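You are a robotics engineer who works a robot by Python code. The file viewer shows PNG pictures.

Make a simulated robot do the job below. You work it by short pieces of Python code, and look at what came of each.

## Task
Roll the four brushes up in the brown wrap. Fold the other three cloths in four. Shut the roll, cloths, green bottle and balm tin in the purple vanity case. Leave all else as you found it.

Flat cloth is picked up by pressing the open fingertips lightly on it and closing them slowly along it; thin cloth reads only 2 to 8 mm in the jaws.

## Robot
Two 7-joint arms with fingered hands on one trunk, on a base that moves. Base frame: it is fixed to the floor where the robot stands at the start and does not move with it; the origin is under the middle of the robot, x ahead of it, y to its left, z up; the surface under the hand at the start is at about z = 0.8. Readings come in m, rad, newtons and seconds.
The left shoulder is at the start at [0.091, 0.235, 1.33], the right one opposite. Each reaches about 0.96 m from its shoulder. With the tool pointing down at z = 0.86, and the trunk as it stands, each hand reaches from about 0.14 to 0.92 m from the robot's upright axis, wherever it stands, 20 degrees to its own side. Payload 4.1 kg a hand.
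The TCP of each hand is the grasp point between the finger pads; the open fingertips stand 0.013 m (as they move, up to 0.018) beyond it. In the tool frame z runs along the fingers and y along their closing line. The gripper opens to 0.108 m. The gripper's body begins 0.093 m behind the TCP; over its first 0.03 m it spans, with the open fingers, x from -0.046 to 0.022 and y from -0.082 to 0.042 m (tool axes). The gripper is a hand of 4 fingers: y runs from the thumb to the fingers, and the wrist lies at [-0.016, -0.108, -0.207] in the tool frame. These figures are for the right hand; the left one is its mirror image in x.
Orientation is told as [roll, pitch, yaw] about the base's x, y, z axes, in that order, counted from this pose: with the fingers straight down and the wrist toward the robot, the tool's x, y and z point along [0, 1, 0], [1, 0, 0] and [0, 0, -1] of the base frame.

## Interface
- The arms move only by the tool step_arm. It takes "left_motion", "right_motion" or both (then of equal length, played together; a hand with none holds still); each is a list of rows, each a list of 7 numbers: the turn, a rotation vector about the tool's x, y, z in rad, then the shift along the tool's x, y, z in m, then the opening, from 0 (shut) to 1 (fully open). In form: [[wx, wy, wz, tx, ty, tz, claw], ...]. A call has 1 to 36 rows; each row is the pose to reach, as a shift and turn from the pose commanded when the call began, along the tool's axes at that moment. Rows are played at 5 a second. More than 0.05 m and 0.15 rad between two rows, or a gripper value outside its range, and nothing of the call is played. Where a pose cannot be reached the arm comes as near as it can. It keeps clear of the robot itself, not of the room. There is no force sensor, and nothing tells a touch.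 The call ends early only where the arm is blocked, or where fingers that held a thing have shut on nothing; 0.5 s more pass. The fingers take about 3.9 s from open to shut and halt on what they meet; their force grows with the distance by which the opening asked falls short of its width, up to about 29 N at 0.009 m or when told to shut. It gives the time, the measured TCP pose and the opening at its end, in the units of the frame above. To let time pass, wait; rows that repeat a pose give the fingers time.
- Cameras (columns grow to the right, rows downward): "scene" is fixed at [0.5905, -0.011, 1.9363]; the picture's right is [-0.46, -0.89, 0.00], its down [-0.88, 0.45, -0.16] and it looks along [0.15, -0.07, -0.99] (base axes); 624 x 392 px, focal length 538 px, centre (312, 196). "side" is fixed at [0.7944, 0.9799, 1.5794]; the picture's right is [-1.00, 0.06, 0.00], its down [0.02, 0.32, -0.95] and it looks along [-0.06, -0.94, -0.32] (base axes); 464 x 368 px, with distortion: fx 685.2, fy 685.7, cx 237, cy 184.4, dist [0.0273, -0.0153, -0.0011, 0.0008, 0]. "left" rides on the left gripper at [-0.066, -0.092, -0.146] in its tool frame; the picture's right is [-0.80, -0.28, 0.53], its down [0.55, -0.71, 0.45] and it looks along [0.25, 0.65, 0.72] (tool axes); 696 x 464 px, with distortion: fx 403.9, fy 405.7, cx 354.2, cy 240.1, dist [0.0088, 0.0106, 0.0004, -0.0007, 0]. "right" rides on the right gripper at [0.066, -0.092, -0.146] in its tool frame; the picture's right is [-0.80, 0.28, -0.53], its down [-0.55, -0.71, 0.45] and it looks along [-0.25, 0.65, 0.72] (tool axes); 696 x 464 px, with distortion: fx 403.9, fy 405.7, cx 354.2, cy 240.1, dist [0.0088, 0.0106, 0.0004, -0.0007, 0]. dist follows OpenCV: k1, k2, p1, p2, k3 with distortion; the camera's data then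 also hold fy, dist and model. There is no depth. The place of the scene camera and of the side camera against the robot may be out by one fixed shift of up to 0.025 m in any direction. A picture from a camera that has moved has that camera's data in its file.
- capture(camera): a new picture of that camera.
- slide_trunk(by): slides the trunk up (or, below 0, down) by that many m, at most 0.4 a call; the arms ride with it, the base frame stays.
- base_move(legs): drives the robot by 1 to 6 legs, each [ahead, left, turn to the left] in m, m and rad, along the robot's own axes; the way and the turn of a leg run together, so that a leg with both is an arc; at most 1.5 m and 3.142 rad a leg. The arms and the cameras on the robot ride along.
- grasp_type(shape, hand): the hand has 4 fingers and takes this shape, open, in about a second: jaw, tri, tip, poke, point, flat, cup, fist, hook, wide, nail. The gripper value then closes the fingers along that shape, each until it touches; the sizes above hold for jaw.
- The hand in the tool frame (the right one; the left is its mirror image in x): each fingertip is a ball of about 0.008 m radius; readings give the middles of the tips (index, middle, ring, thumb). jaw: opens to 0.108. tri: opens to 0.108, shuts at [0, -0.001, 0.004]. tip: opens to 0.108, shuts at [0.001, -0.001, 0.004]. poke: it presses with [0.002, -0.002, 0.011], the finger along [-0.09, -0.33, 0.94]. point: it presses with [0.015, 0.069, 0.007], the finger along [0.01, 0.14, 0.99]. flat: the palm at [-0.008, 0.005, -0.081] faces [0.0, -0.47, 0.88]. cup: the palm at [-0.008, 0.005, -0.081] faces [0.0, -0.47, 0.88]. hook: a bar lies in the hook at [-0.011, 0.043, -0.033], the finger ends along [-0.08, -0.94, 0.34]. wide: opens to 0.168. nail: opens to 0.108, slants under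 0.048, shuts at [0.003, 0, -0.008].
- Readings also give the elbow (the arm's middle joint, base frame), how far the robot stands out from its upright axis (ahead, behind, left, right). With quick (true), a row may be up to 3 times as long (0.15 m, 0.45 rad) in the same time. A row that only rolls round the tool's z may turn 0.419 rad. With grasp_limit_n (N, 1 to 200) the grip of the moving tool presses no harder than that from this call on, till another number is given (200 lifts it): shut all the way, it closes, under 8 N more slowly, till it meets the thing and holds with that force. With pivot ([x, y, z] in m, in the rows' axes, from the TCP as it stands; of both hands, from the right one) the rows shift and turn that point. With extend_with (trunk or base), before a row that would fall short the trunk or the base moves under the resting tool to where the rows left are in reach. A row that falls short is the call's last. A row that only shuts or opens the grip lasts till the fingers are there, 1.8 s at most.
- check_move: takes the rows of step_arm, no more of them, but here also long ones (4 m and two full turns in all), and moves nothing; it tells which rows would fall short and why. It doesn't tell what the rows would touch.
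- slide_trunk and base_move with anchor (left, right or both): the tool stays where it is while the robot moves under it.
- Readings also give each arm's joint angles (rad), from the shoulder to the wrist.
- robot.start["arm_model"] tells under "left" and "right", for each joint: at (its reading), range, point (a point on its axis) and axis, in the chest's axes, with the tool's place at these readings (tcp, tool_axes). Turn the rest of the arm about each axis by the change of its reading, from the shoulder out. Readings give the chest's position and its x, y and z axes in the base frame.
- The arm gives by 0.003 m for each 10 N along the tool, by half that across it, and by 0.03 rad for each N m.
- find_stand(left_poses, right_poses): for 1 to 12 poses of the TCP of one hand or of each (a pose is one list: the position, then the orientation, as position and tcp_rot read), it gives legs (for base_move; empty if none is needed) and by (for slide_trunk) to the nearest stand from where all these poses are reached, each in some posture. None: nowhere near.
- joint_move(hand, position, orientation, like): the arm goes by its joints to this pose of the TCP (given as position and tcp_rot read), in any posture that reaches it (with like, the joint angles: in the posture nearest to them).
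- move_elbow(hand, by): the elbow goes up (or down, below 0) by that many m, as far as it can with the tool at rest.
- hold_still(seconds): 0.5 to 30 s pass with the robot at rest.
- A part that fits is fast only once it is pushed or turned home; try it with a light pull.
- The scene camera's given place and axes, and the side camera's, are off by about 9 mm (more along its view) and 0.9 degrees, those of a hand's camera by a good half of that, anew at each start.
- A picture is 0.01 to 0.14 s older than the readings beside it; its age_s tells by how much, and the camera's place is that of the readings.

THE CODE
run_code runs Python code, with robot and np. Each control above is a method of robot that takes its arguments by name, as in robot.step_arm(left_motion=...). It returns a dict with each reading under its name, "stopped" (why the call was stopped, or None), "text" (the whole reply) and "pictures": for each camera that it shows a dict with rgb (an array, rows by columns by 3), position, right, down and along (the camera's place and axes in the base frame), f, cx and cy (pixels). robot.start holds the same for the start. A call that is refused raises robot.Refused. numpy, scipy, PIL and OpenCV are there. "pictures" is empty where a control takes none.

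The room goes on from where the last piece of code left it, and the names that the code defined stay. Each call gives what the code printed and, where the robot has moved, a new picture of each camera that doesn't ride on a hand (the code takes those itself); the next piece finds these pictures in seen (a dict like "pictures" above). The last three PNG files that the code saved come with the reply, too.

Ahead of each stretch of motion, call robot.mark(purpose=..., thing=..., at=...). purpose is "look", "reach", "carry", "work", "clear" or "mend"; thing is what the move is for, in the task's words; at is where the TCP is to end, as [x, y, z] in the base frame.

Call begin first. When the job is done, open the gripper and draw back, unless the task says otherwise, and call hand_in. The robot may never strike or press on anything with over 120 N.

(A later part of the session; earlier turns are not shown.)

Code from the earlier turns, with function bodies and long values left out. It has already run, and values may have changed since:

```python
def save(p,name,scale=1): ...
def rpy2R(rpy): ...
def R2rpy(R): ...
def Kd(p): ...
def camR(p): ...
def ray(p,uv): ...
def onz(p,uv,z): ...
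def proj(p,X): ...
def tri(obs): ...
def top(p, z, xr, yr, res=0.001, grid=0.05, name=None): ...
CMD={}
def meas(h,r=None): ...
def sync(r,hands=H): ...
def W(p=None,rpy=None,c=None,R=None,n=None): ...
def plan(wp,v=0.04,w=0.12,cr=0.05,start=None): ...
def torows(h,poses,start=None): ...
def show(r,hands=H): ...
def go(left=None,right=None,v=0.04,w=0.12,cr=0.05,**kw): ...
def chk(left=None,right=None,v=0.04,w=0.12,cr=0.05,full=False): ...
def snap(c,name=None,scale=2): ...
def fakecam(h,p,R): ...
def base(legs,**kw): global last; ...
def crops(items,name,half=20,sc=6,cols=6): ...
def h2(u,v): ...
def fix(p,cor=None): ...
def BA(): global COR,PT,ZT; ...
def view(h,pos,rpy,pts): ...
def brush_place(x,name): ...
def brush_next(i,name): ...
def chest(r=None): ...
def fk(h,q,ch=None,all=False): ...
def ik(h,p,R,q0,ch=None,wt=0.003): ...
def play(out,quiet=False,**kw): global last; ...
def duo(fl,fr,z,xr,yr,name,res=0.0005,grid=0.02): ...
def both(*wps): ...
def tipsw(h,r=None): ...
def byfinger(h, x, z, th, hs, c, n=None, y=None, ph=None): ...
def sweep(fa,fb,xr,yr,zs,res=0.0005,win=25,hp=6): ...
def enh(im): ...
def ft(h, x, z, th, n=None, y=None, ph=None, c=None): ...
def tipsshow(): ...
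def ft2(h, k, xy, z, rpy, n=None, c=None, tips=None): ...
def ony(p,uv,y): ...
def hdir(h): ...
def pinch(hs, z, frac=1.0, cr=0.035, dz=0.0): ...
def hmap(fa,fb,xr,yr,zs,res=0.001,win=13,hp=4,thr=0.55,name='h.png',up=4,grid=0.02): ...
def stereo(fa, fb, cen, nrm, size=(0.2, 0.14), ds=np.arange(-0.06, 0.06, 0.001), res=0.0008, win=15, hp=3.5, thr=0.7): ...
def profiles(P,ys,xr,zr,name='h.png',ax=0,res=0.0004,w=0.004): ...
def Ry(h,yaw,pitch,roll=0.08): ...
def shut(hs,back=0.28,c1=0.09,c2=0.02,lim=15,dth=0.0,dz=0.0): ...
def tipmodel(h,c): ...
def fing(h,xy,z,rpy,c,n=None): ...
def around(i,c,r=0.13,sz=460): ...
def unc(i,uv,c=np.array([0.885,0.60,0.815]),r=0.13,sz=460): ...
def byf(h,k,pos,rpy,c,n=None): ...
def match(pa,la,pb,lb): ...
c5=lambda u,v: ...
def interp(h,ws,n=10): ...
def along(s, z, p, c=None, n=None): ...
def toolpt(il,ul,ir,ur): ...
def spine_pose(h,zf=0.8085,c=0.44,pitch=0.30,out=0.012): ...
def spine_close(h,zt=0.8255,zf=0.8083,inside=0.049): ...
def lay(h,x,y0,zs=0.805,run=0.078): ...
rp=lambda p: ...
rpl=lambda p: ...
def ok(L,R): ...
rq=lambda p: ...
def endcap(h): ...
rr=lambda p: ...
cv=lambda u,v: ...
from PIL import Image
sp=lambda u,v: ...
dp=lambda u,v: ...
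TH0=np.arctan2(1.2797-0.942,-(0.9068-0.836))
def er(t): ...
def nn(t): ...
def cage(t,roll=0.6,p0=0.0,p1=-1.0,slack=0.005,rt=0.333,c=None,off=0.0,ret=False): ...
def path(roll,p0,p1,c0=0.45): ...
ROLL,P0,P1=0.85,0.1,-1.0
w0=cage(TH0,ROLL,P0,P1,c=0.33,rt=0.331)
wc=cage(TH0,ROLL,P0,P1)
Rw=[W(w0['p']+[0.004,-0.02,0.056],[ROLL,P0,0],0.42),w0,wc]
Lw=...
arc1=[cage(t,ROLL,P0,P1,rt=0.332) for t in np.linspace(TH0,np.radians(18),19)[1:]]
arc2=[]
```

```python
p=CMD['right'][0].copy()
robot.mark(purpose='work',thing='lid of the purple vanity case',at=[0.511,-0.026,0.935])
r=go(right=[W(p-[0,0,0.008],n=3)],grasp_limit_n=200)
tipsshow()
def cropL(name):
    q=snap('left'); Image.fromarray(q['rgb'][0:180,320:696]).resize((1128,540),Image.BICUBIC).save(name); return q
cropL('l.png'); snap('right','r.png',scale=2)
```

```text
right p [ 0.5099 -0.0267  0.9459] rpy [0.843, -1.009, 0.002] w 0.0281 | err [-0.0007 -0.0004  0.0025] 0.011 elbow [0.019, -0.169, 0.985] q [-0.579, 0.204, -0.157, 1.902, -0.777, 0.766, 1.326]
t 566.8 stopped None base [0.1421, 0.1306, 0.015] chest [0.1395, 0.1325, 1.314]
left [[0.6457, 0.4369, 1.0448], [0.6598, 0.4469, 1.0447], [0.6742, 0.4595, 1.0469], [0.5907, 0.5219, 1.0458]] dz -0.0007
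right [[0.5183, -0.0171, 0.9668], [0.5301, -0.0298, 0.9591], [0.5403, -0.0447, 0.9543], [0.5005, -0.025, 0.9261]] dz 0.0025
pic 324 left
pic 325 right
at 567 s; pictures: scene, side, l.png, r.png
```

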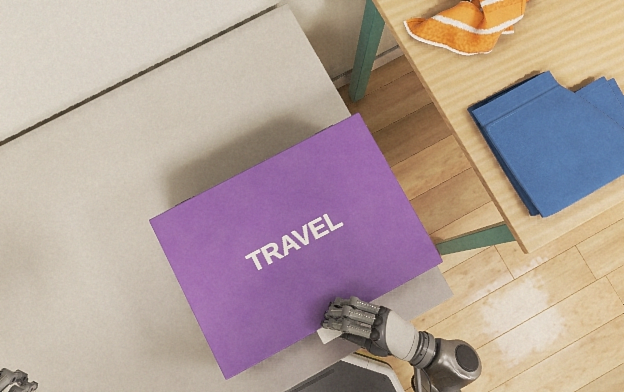

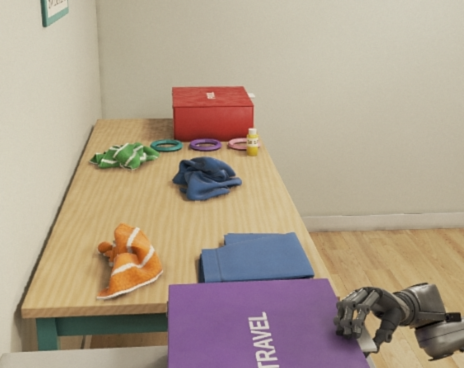

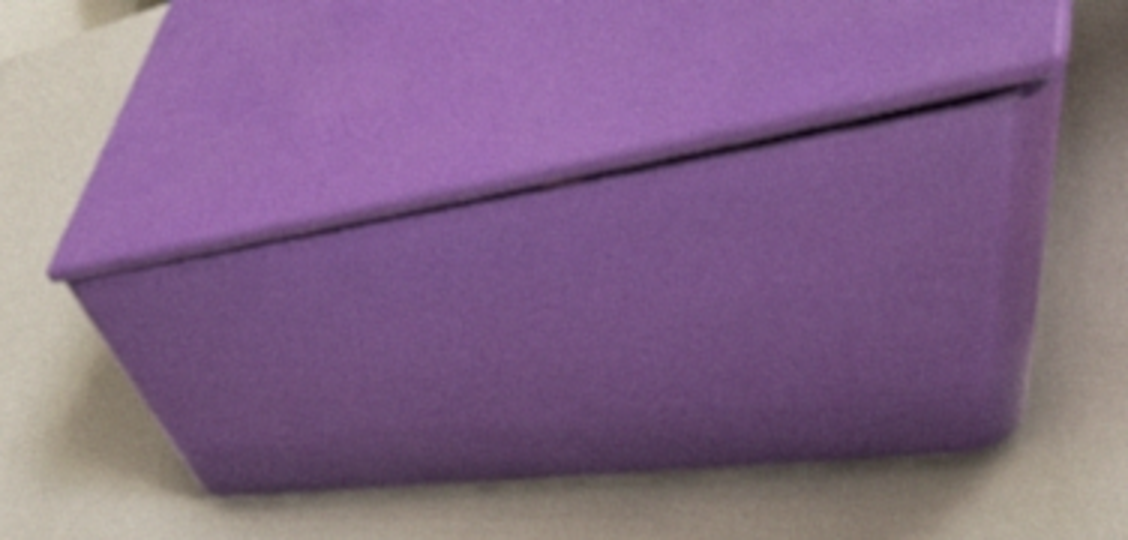

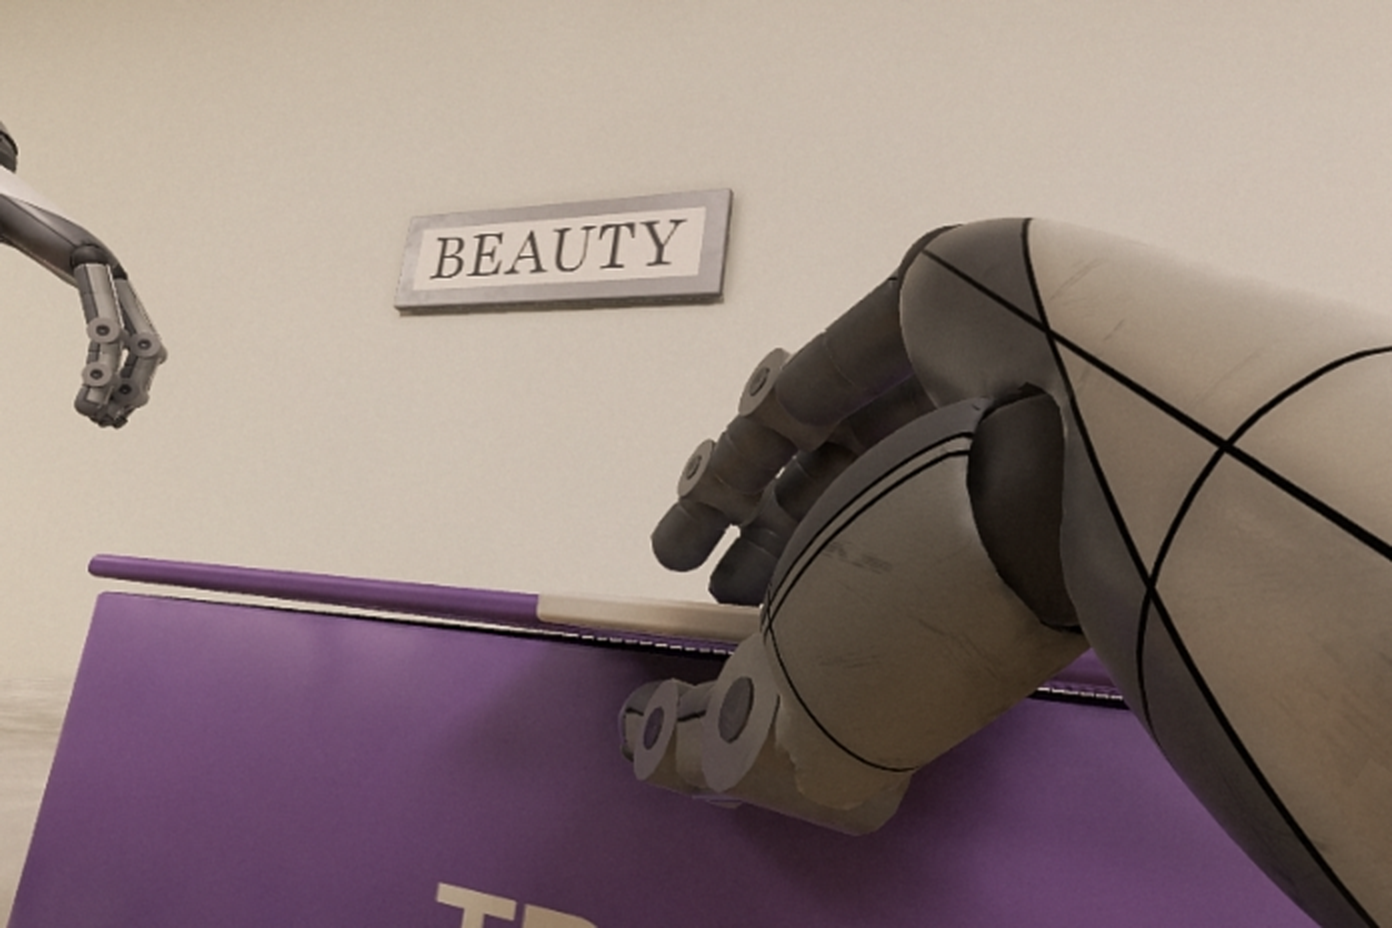

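```python
p=CMD['right'][0].copy()
r=go(right=[W(p-[0,0,0.0075],n=3)])
tipsshow()
cropL('l.png'); snap('right','r.png',scale=2)
```

```text
right p [ 0.5081 -0.0269  0.9411] rpy [0.838, -1.021, 0.005] w 0.0281 | err [-0.0025 -0.0006  0.0052] 0.023 elbow [0.019, -0.178, 0.987] q [-0.576, 0.232, -0.188, 1.892, -0.714, 0.756, 1.26]
t 567.9 stopped None base [0.142, 0.1306, 0.015] chest [0.1383, 0.1328, 1.314]
left [[0.6449, 0.4371, 1.0451], [0.659, 0.4471, 1.0451], [0.6735, 0.4597, 1.0473], [0.5899, 0.5221, 1.0461]] dz -0.0004
right [[0.5163, -0.0172, 0.9621], [0.529, -0.0293, 0.9541], [0.5398, -0.0437, 0.9527], [0.4989, -0.0253, 0.9212]] dz 0.0052
pic 326 left
pic 327 right
at 568 s; pictures: scene, side, l.png, r.png
```

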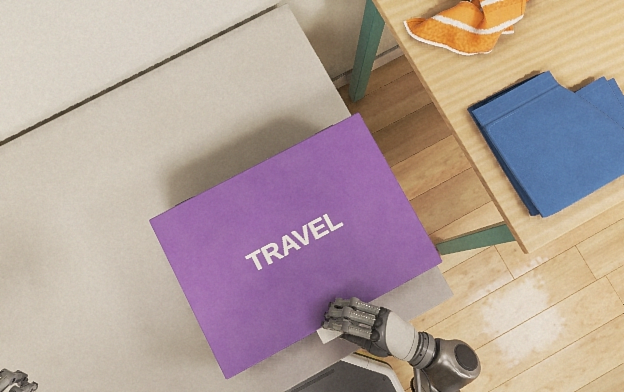

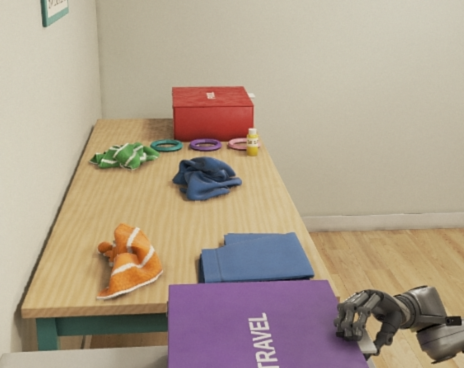

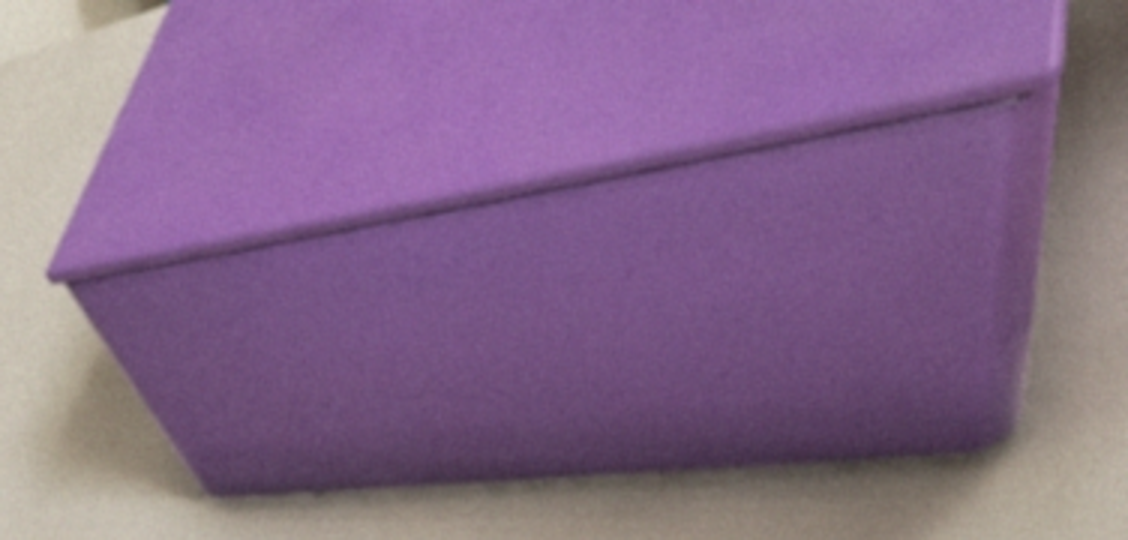

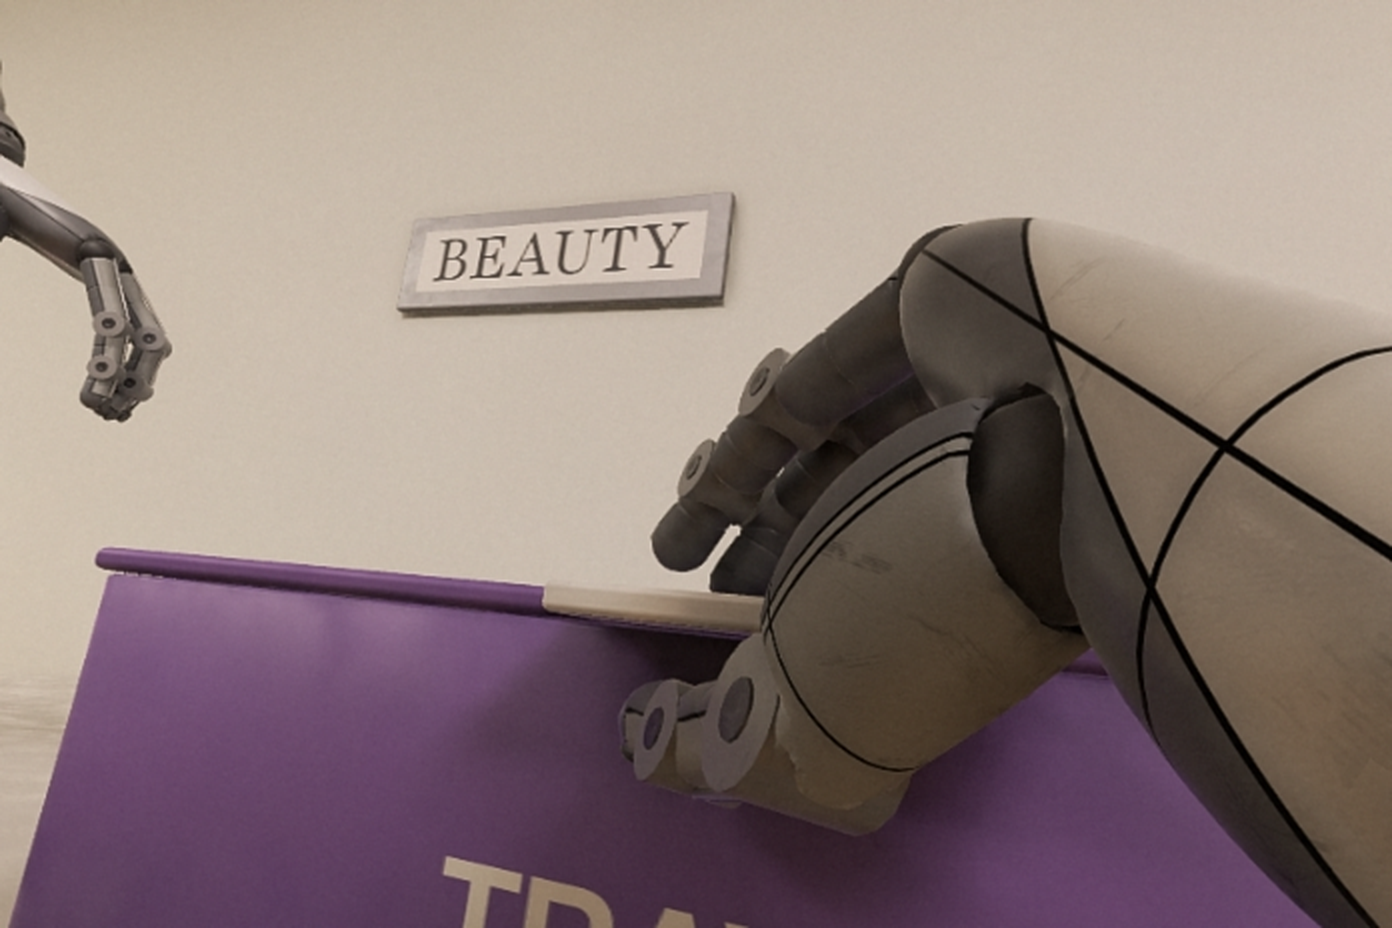

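```python
p=CMD['right'][0].copy()
robot.mark(purpose='clear',thing='lid of the purple vanity case',at=[0.509,-0.026,0.947])
r=go(right=[W([0.5095,p[1],0.947],c=0.30,n=3)])
tipsshow()
cropL('l.png'); snap('right','r.png',scale=2)
```

```text
right p [ 0.5094 -0.0265  0.9479] rpy [0.838, -1.007, 0.007] w 0.0334 | err [-0.0001 -0.0002  0.0009] 0.010 elbow [0.017, -0.184, 0.989] q [-0.581, 0.248, -0.195, 1.922, -0.721, 0.724, 1.286]
t 569.0 stopped None base [0.1421, 0.1306, 0.015] chest [0.1402, 0.1326, 1.3138]
left [[0.6459, 0.437, 1.0449], [0.66, 0.447, 1.0448], [0.6744, 0.4596, 1.047], [0.5909, 0.522, 1.0459]] dz -0.0006
right [[0.5177, -0.0172, 0.9707], [0.5304, -0.0302, 0.9629], [0.5365, -0.0448, 0.9542], [0.4988, -0.026, 0.925]] dz 0.0009
pic 328 left
pic 329 right
at 569 s; pictures: scene, side, l.png, r.png
```

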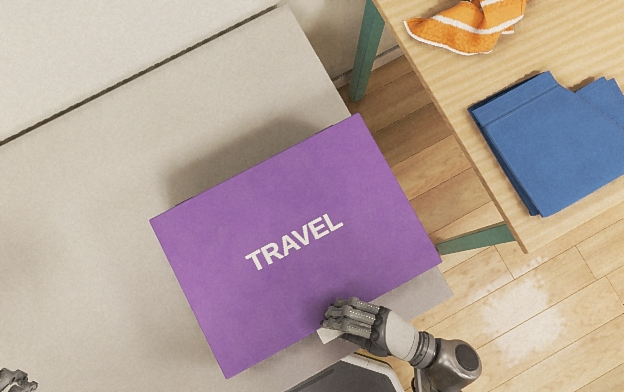

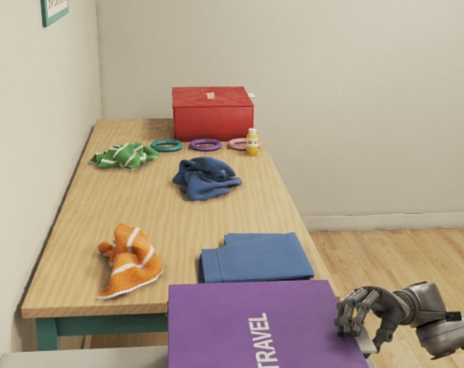

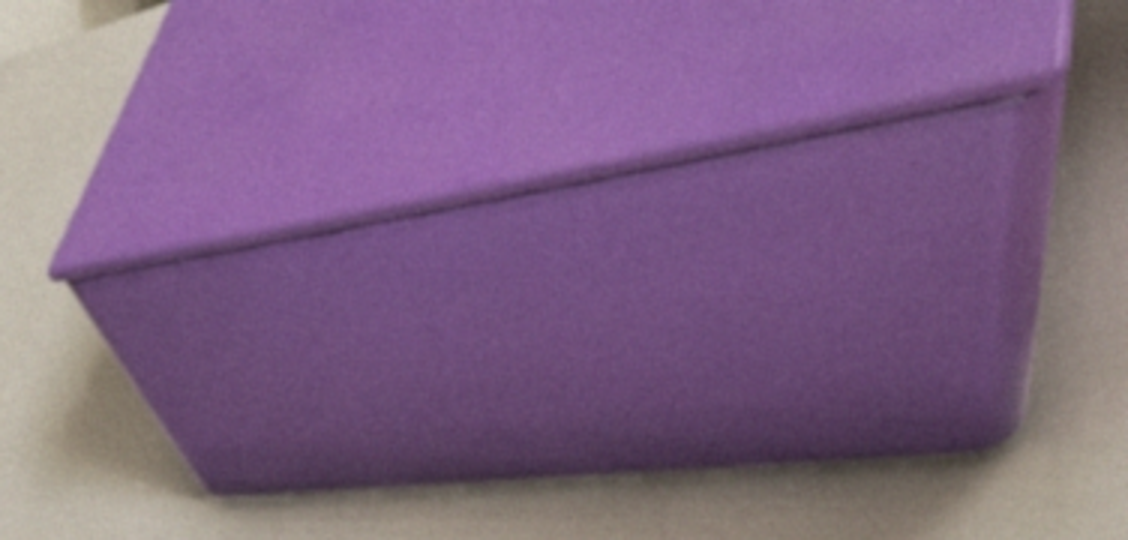

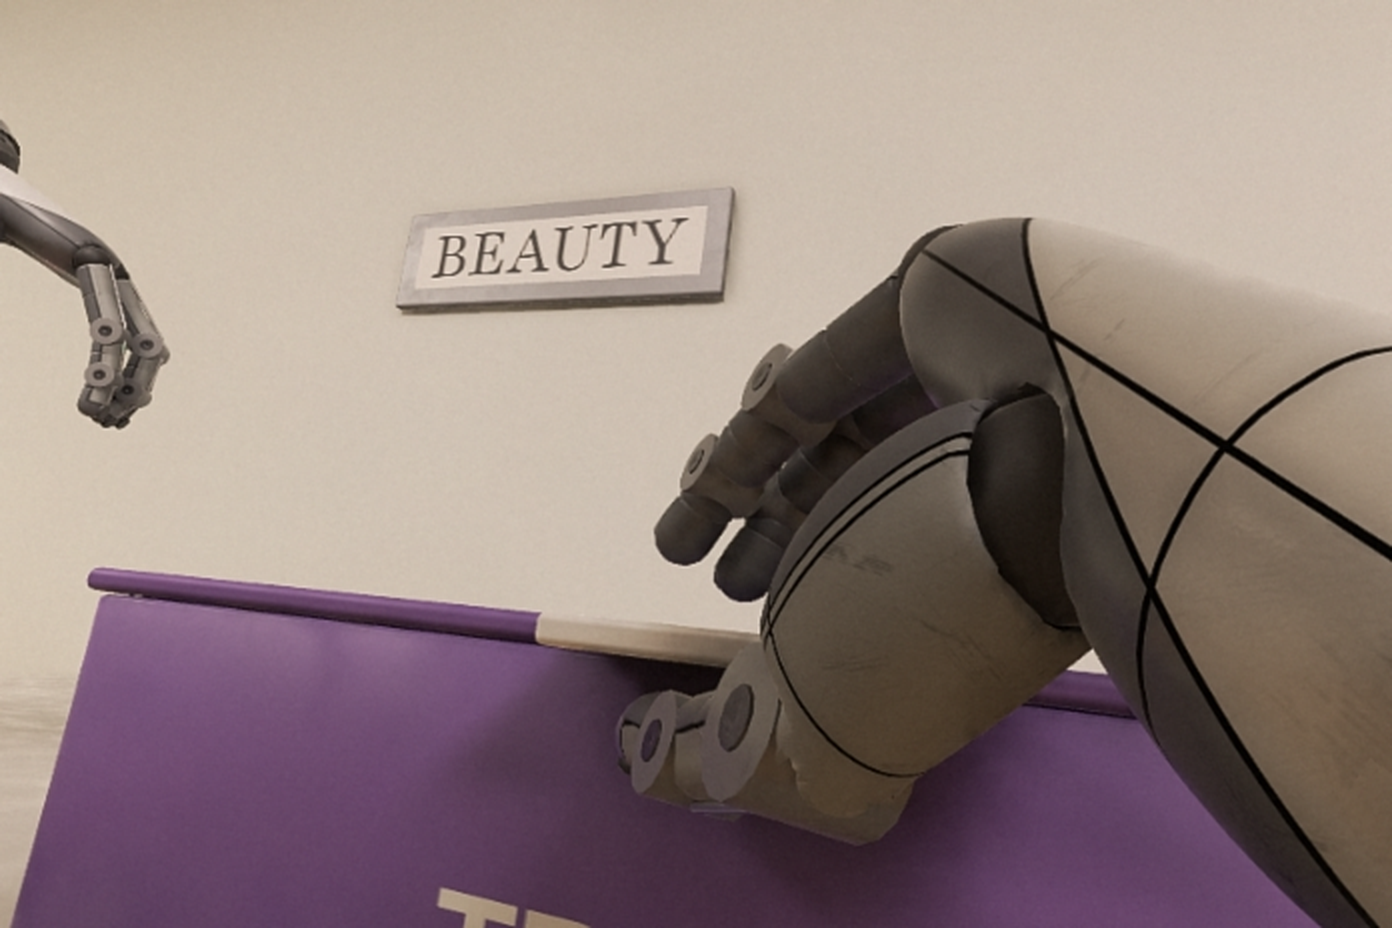

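```python
Rw=[W([0.500,-0.040,0.950],[ROLL,-1.0,0],0.5),W([0.470,-0.100,0.962],[ROLL,-0.95,0],0.7),W([0.465,-0.170,1.01],[0.75,-0.8,0],0.85),W([0.48,-0.26,1.09],[0.55,-0.55,0],1.0)]
Lw=[W(c=0.85),W(c=0.9),W(c=0.95),W(c=1.0)]
print(ok(Lw,Rw))
out=plan({'left':Lw,'right':Rw},0.035,0.12,0.05)
for o in out['right']:
    p_,R_,c_=o; T=p_+tipmodel('right',c_)@R_.T; print(p_.round(3),round(c_,2),'thumb',T[3].round(3),'ring',T[2].round(3))
```

```text
every row is in reach
[ 0.509 -0.027  0.947] 0.32 thumb [ 0.498 -0.026  0.924] ring [ 0.54  -0.045  0.957]
[ 0.507 -0.029  0.948] 0.36 thumb [ 0.495 -0.028  0.923] ring [ 0.54  -0.047  0.959]
[ 0.505 -0.032  0.948] 0.41 thumb [ 0.492 -0.032  0.921] ring [ 0.539 -0.05   0.962]
[ 0.502 -0.037  0.949] 0.46 thumb [ 0.488 -0.036  0.919] ring [ 0.538 -0.054  0.966]
[ 0.499 -0.042  0.95 ] 0.51 thumb [ 0.483 -0.041  0.918] ring [ 0.536 -0.06   0.969]
[ 0.492 -0.052  0.952] 0.56 thumb [ 0.475 -0.052  0.917] ring [ 0.53  -0.07   0.973]
[ 0.482 -0.067  0.955] 0.61 thumb [ 0.464 -0.068  0.918] ring [ 0.523 -0.085  0.977]
[ 0.474 -0.086  0.958] 0.66 thumb [ 0.453 -0.086  0.919] ring [ 0.516 -0.104  0.982]
[ 0.469 -0.104  0.964] 0.71 thumb [ 0.447 -0.105  0.923] ring [ 0.514 -0.122  0.989]
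[ 0.467 -0.127  0.976] 0.76 thumb [ 0.441 -0.128  0.934] ring [ 0.514 -0.145  1.002]
[ 0.465 -0.151  0.995] 0.81 thumb [ 0.436 -0.153  0.952] ring [ 0.515 -0.17   1.021]
[ 0.465 -0.175  1.014] 0.86 thumb [ 0.431 -0.177  0.971] ring [ 0.517 -0.195  1.039]
[ 0.468 -0.2    1.035] 0.9 thumb [ 0.429 -0.203  0.993] ring [ 0.522 -0.221  1.059]
[ 0.472 -0.227  1.059] 0.95 thumb [ 0.429 -0.23   1.018] ring [ 0.529 -0.248  1.081]
[ 0.477 -0.248  1.079] 0.98 thumb [ 0.429 -0.252  1.04 ] ring [ 0.536 -0.271  1.099]
[ 0.48 -0.26  1.09] 1.0 thumb [ 0.43  -0.264  1.052] ring [ 0.541 -0.283  1.11 ]
at 569 s; pictures: scene, side
```

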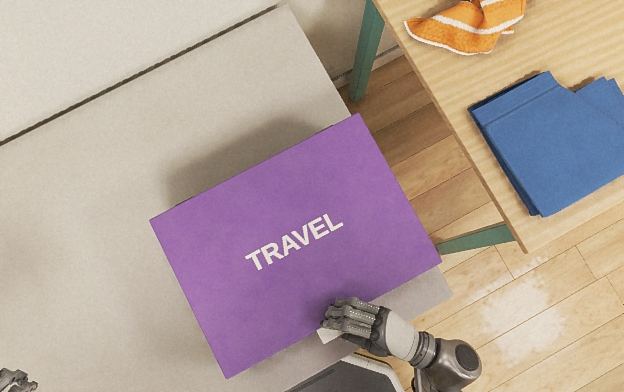

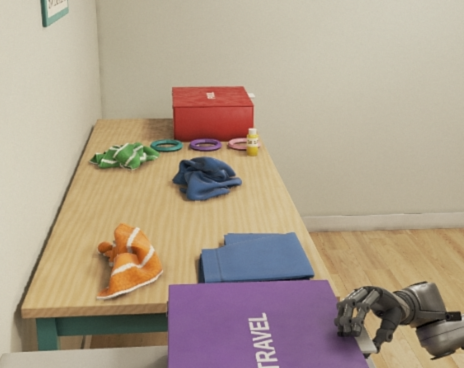

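```python
robot.mark(purpose='clear',thing='purple vanity case',at=[0.48,-0.26,1.09])
r=go(left=Lw,right=Rw,v=0.035)
tipsshow()
cropL('l.png'); snap('right','r.png',scale=2); snap('scene','s.png')
```

```text
left p [0.62   0.4793 1.049 ] rpy [-0.059, -0.003, -0.855] w 0.1056 | err [ 0.     -0.0007 -0.001 ] 0.006 elbow [0.324, 0.724, 1.432] q [1.607, 1.669, -2.194, 1.981, -0.707, 0.374, 2.101]
right p [ 0.4798 -0.2598  1.0892] rpy [0.552, -0.55, -0.003] w 0.1056 | err [-0.0002  0.0002 -0.0008] 0.003 elbow [-0.033, -0.4, 1.228] q [-1.012, 0.984, 0.358, 2.285, -0.517, 0.284, 1.901]
t 573.4 stopped None base [0.1421, 0.1306, 0.015] chest [0.1401, 0.131, 1.3144]
left [[0.6535, 0.4272, 1.0451], [0.6674, 0.4396, 1.0444], [0.6821, 0.4508, 1.0476], [0.585, 0.5296, 1.0463]] dz -0.001
right [[0.5291, -0.25, 1.1198], [0.5361, -0.2665, 1.1142], [0.5403, -0.2827, 1.1091], [0.4308, -0.2644, 1.0532]] dz -0.0008
pic 330 left
pic 331 right
pic 332 scene
at 573 s; pictures: scene, side, l.png, r.png, s.png
```

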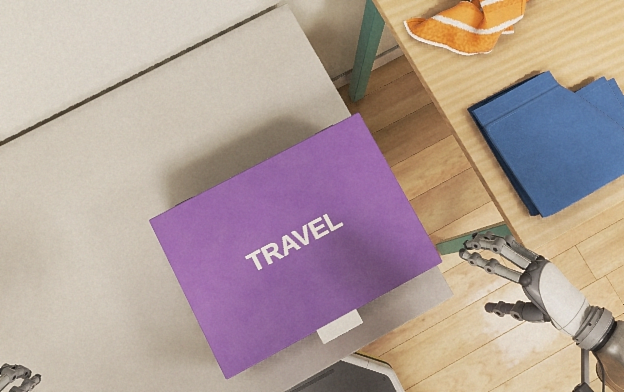

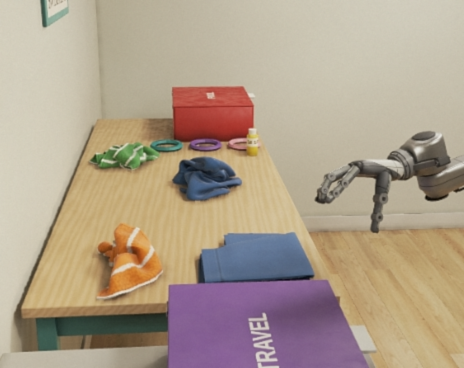

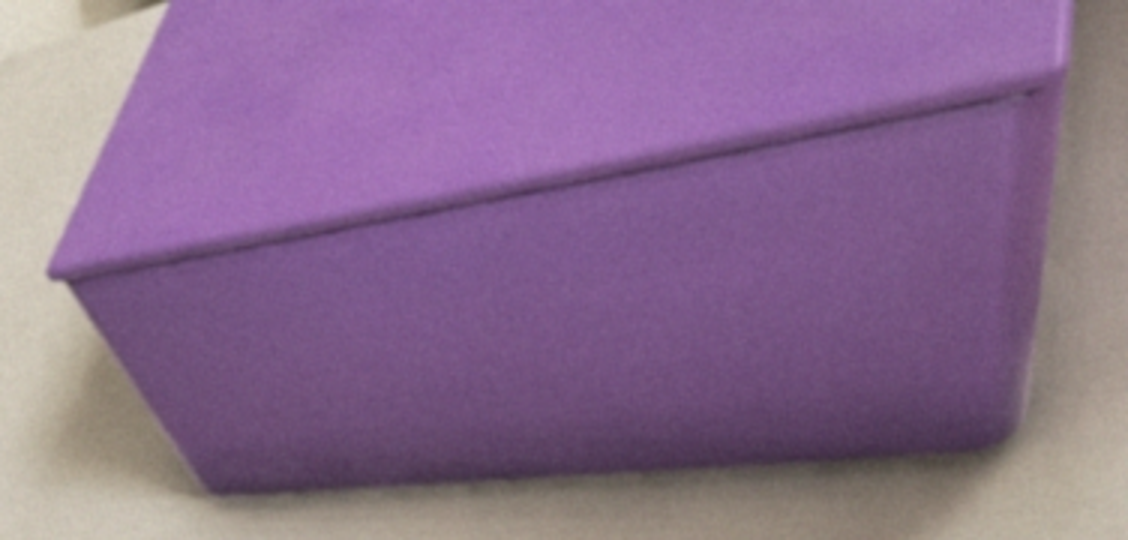

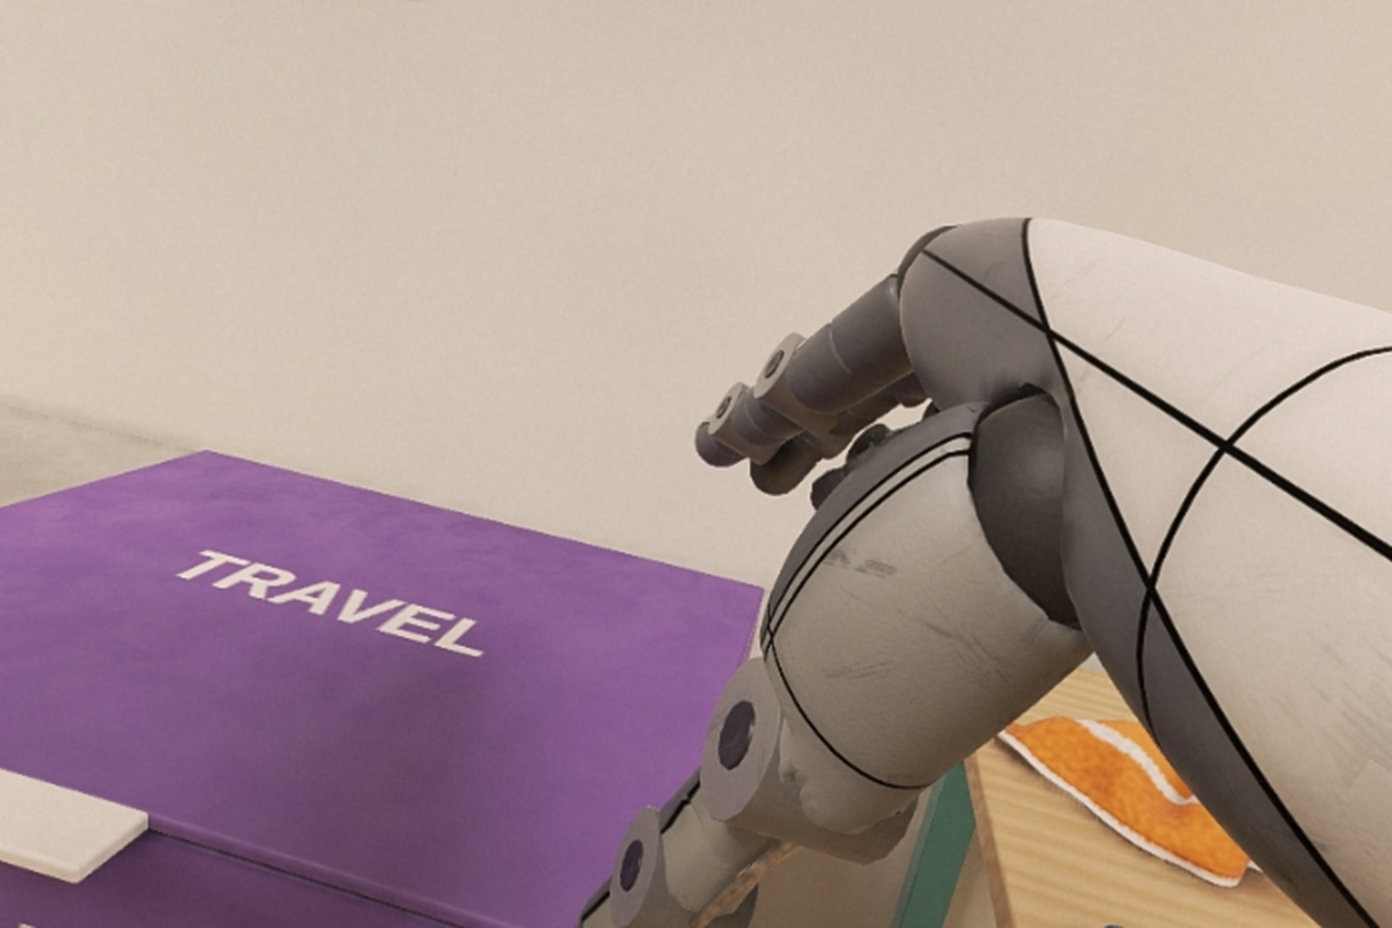

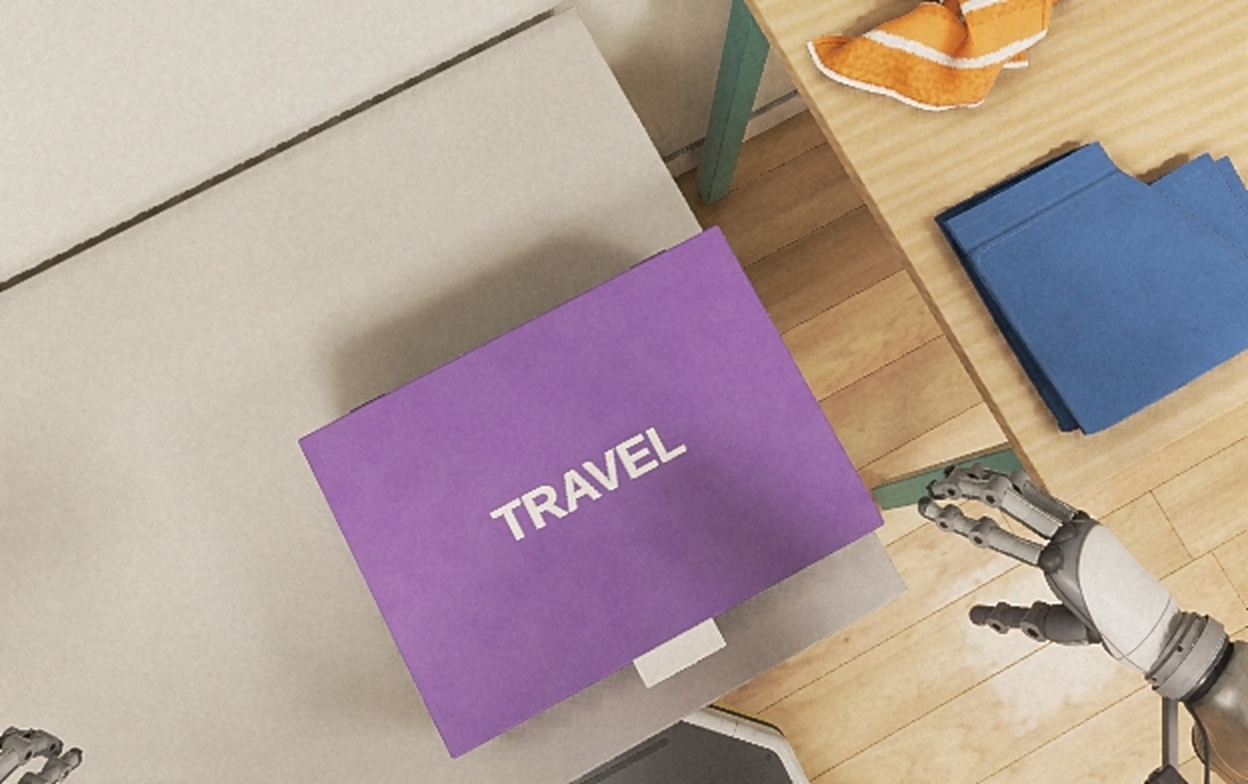

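```python
st=robot.start['pictures']
a=snap('scene'); b=snap('side')
Image.fromarray(np.hstack([st['scene']['rgb'],a['rgb']])).save('a.png')
Image.fromarray(np.hstack([st['side']['rgb'],b['rgb']])).resize((1392,552),Image.BICUBIC).save('b.png')
```

```text
pic 333 scene
pic 334 side
at 573 s; pictures: a.png, b.png
```

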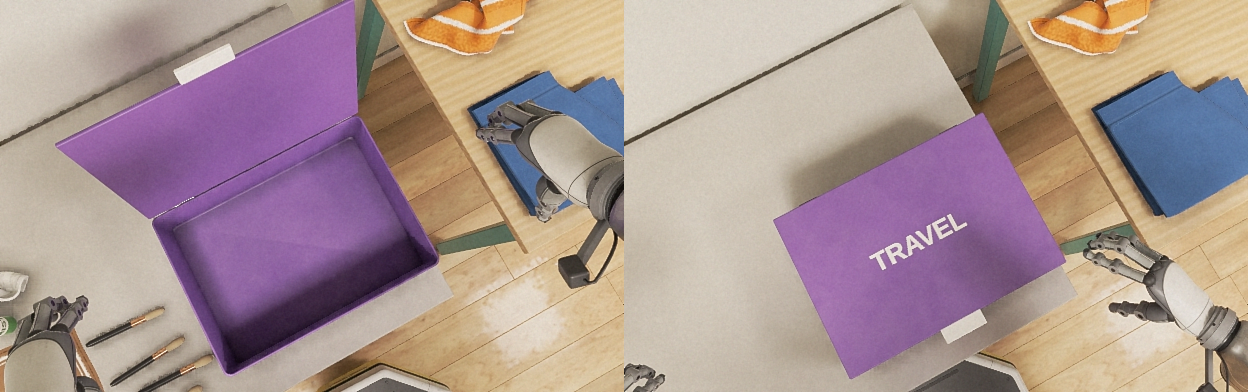

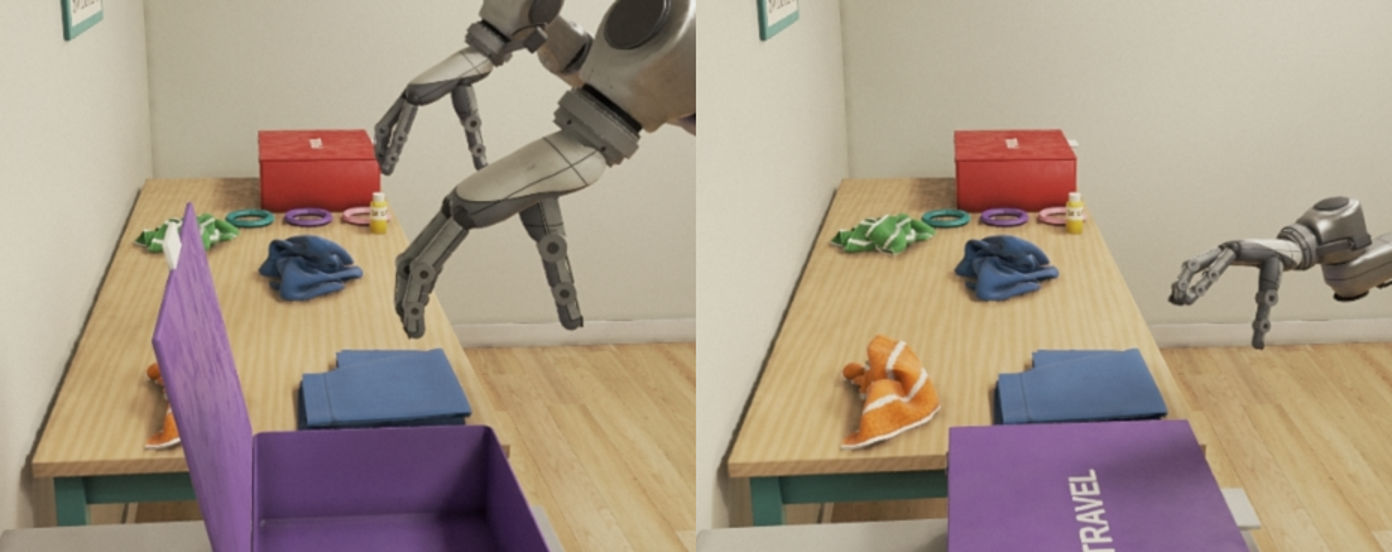

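Request:
hand_in()

```text
Handed in.
```

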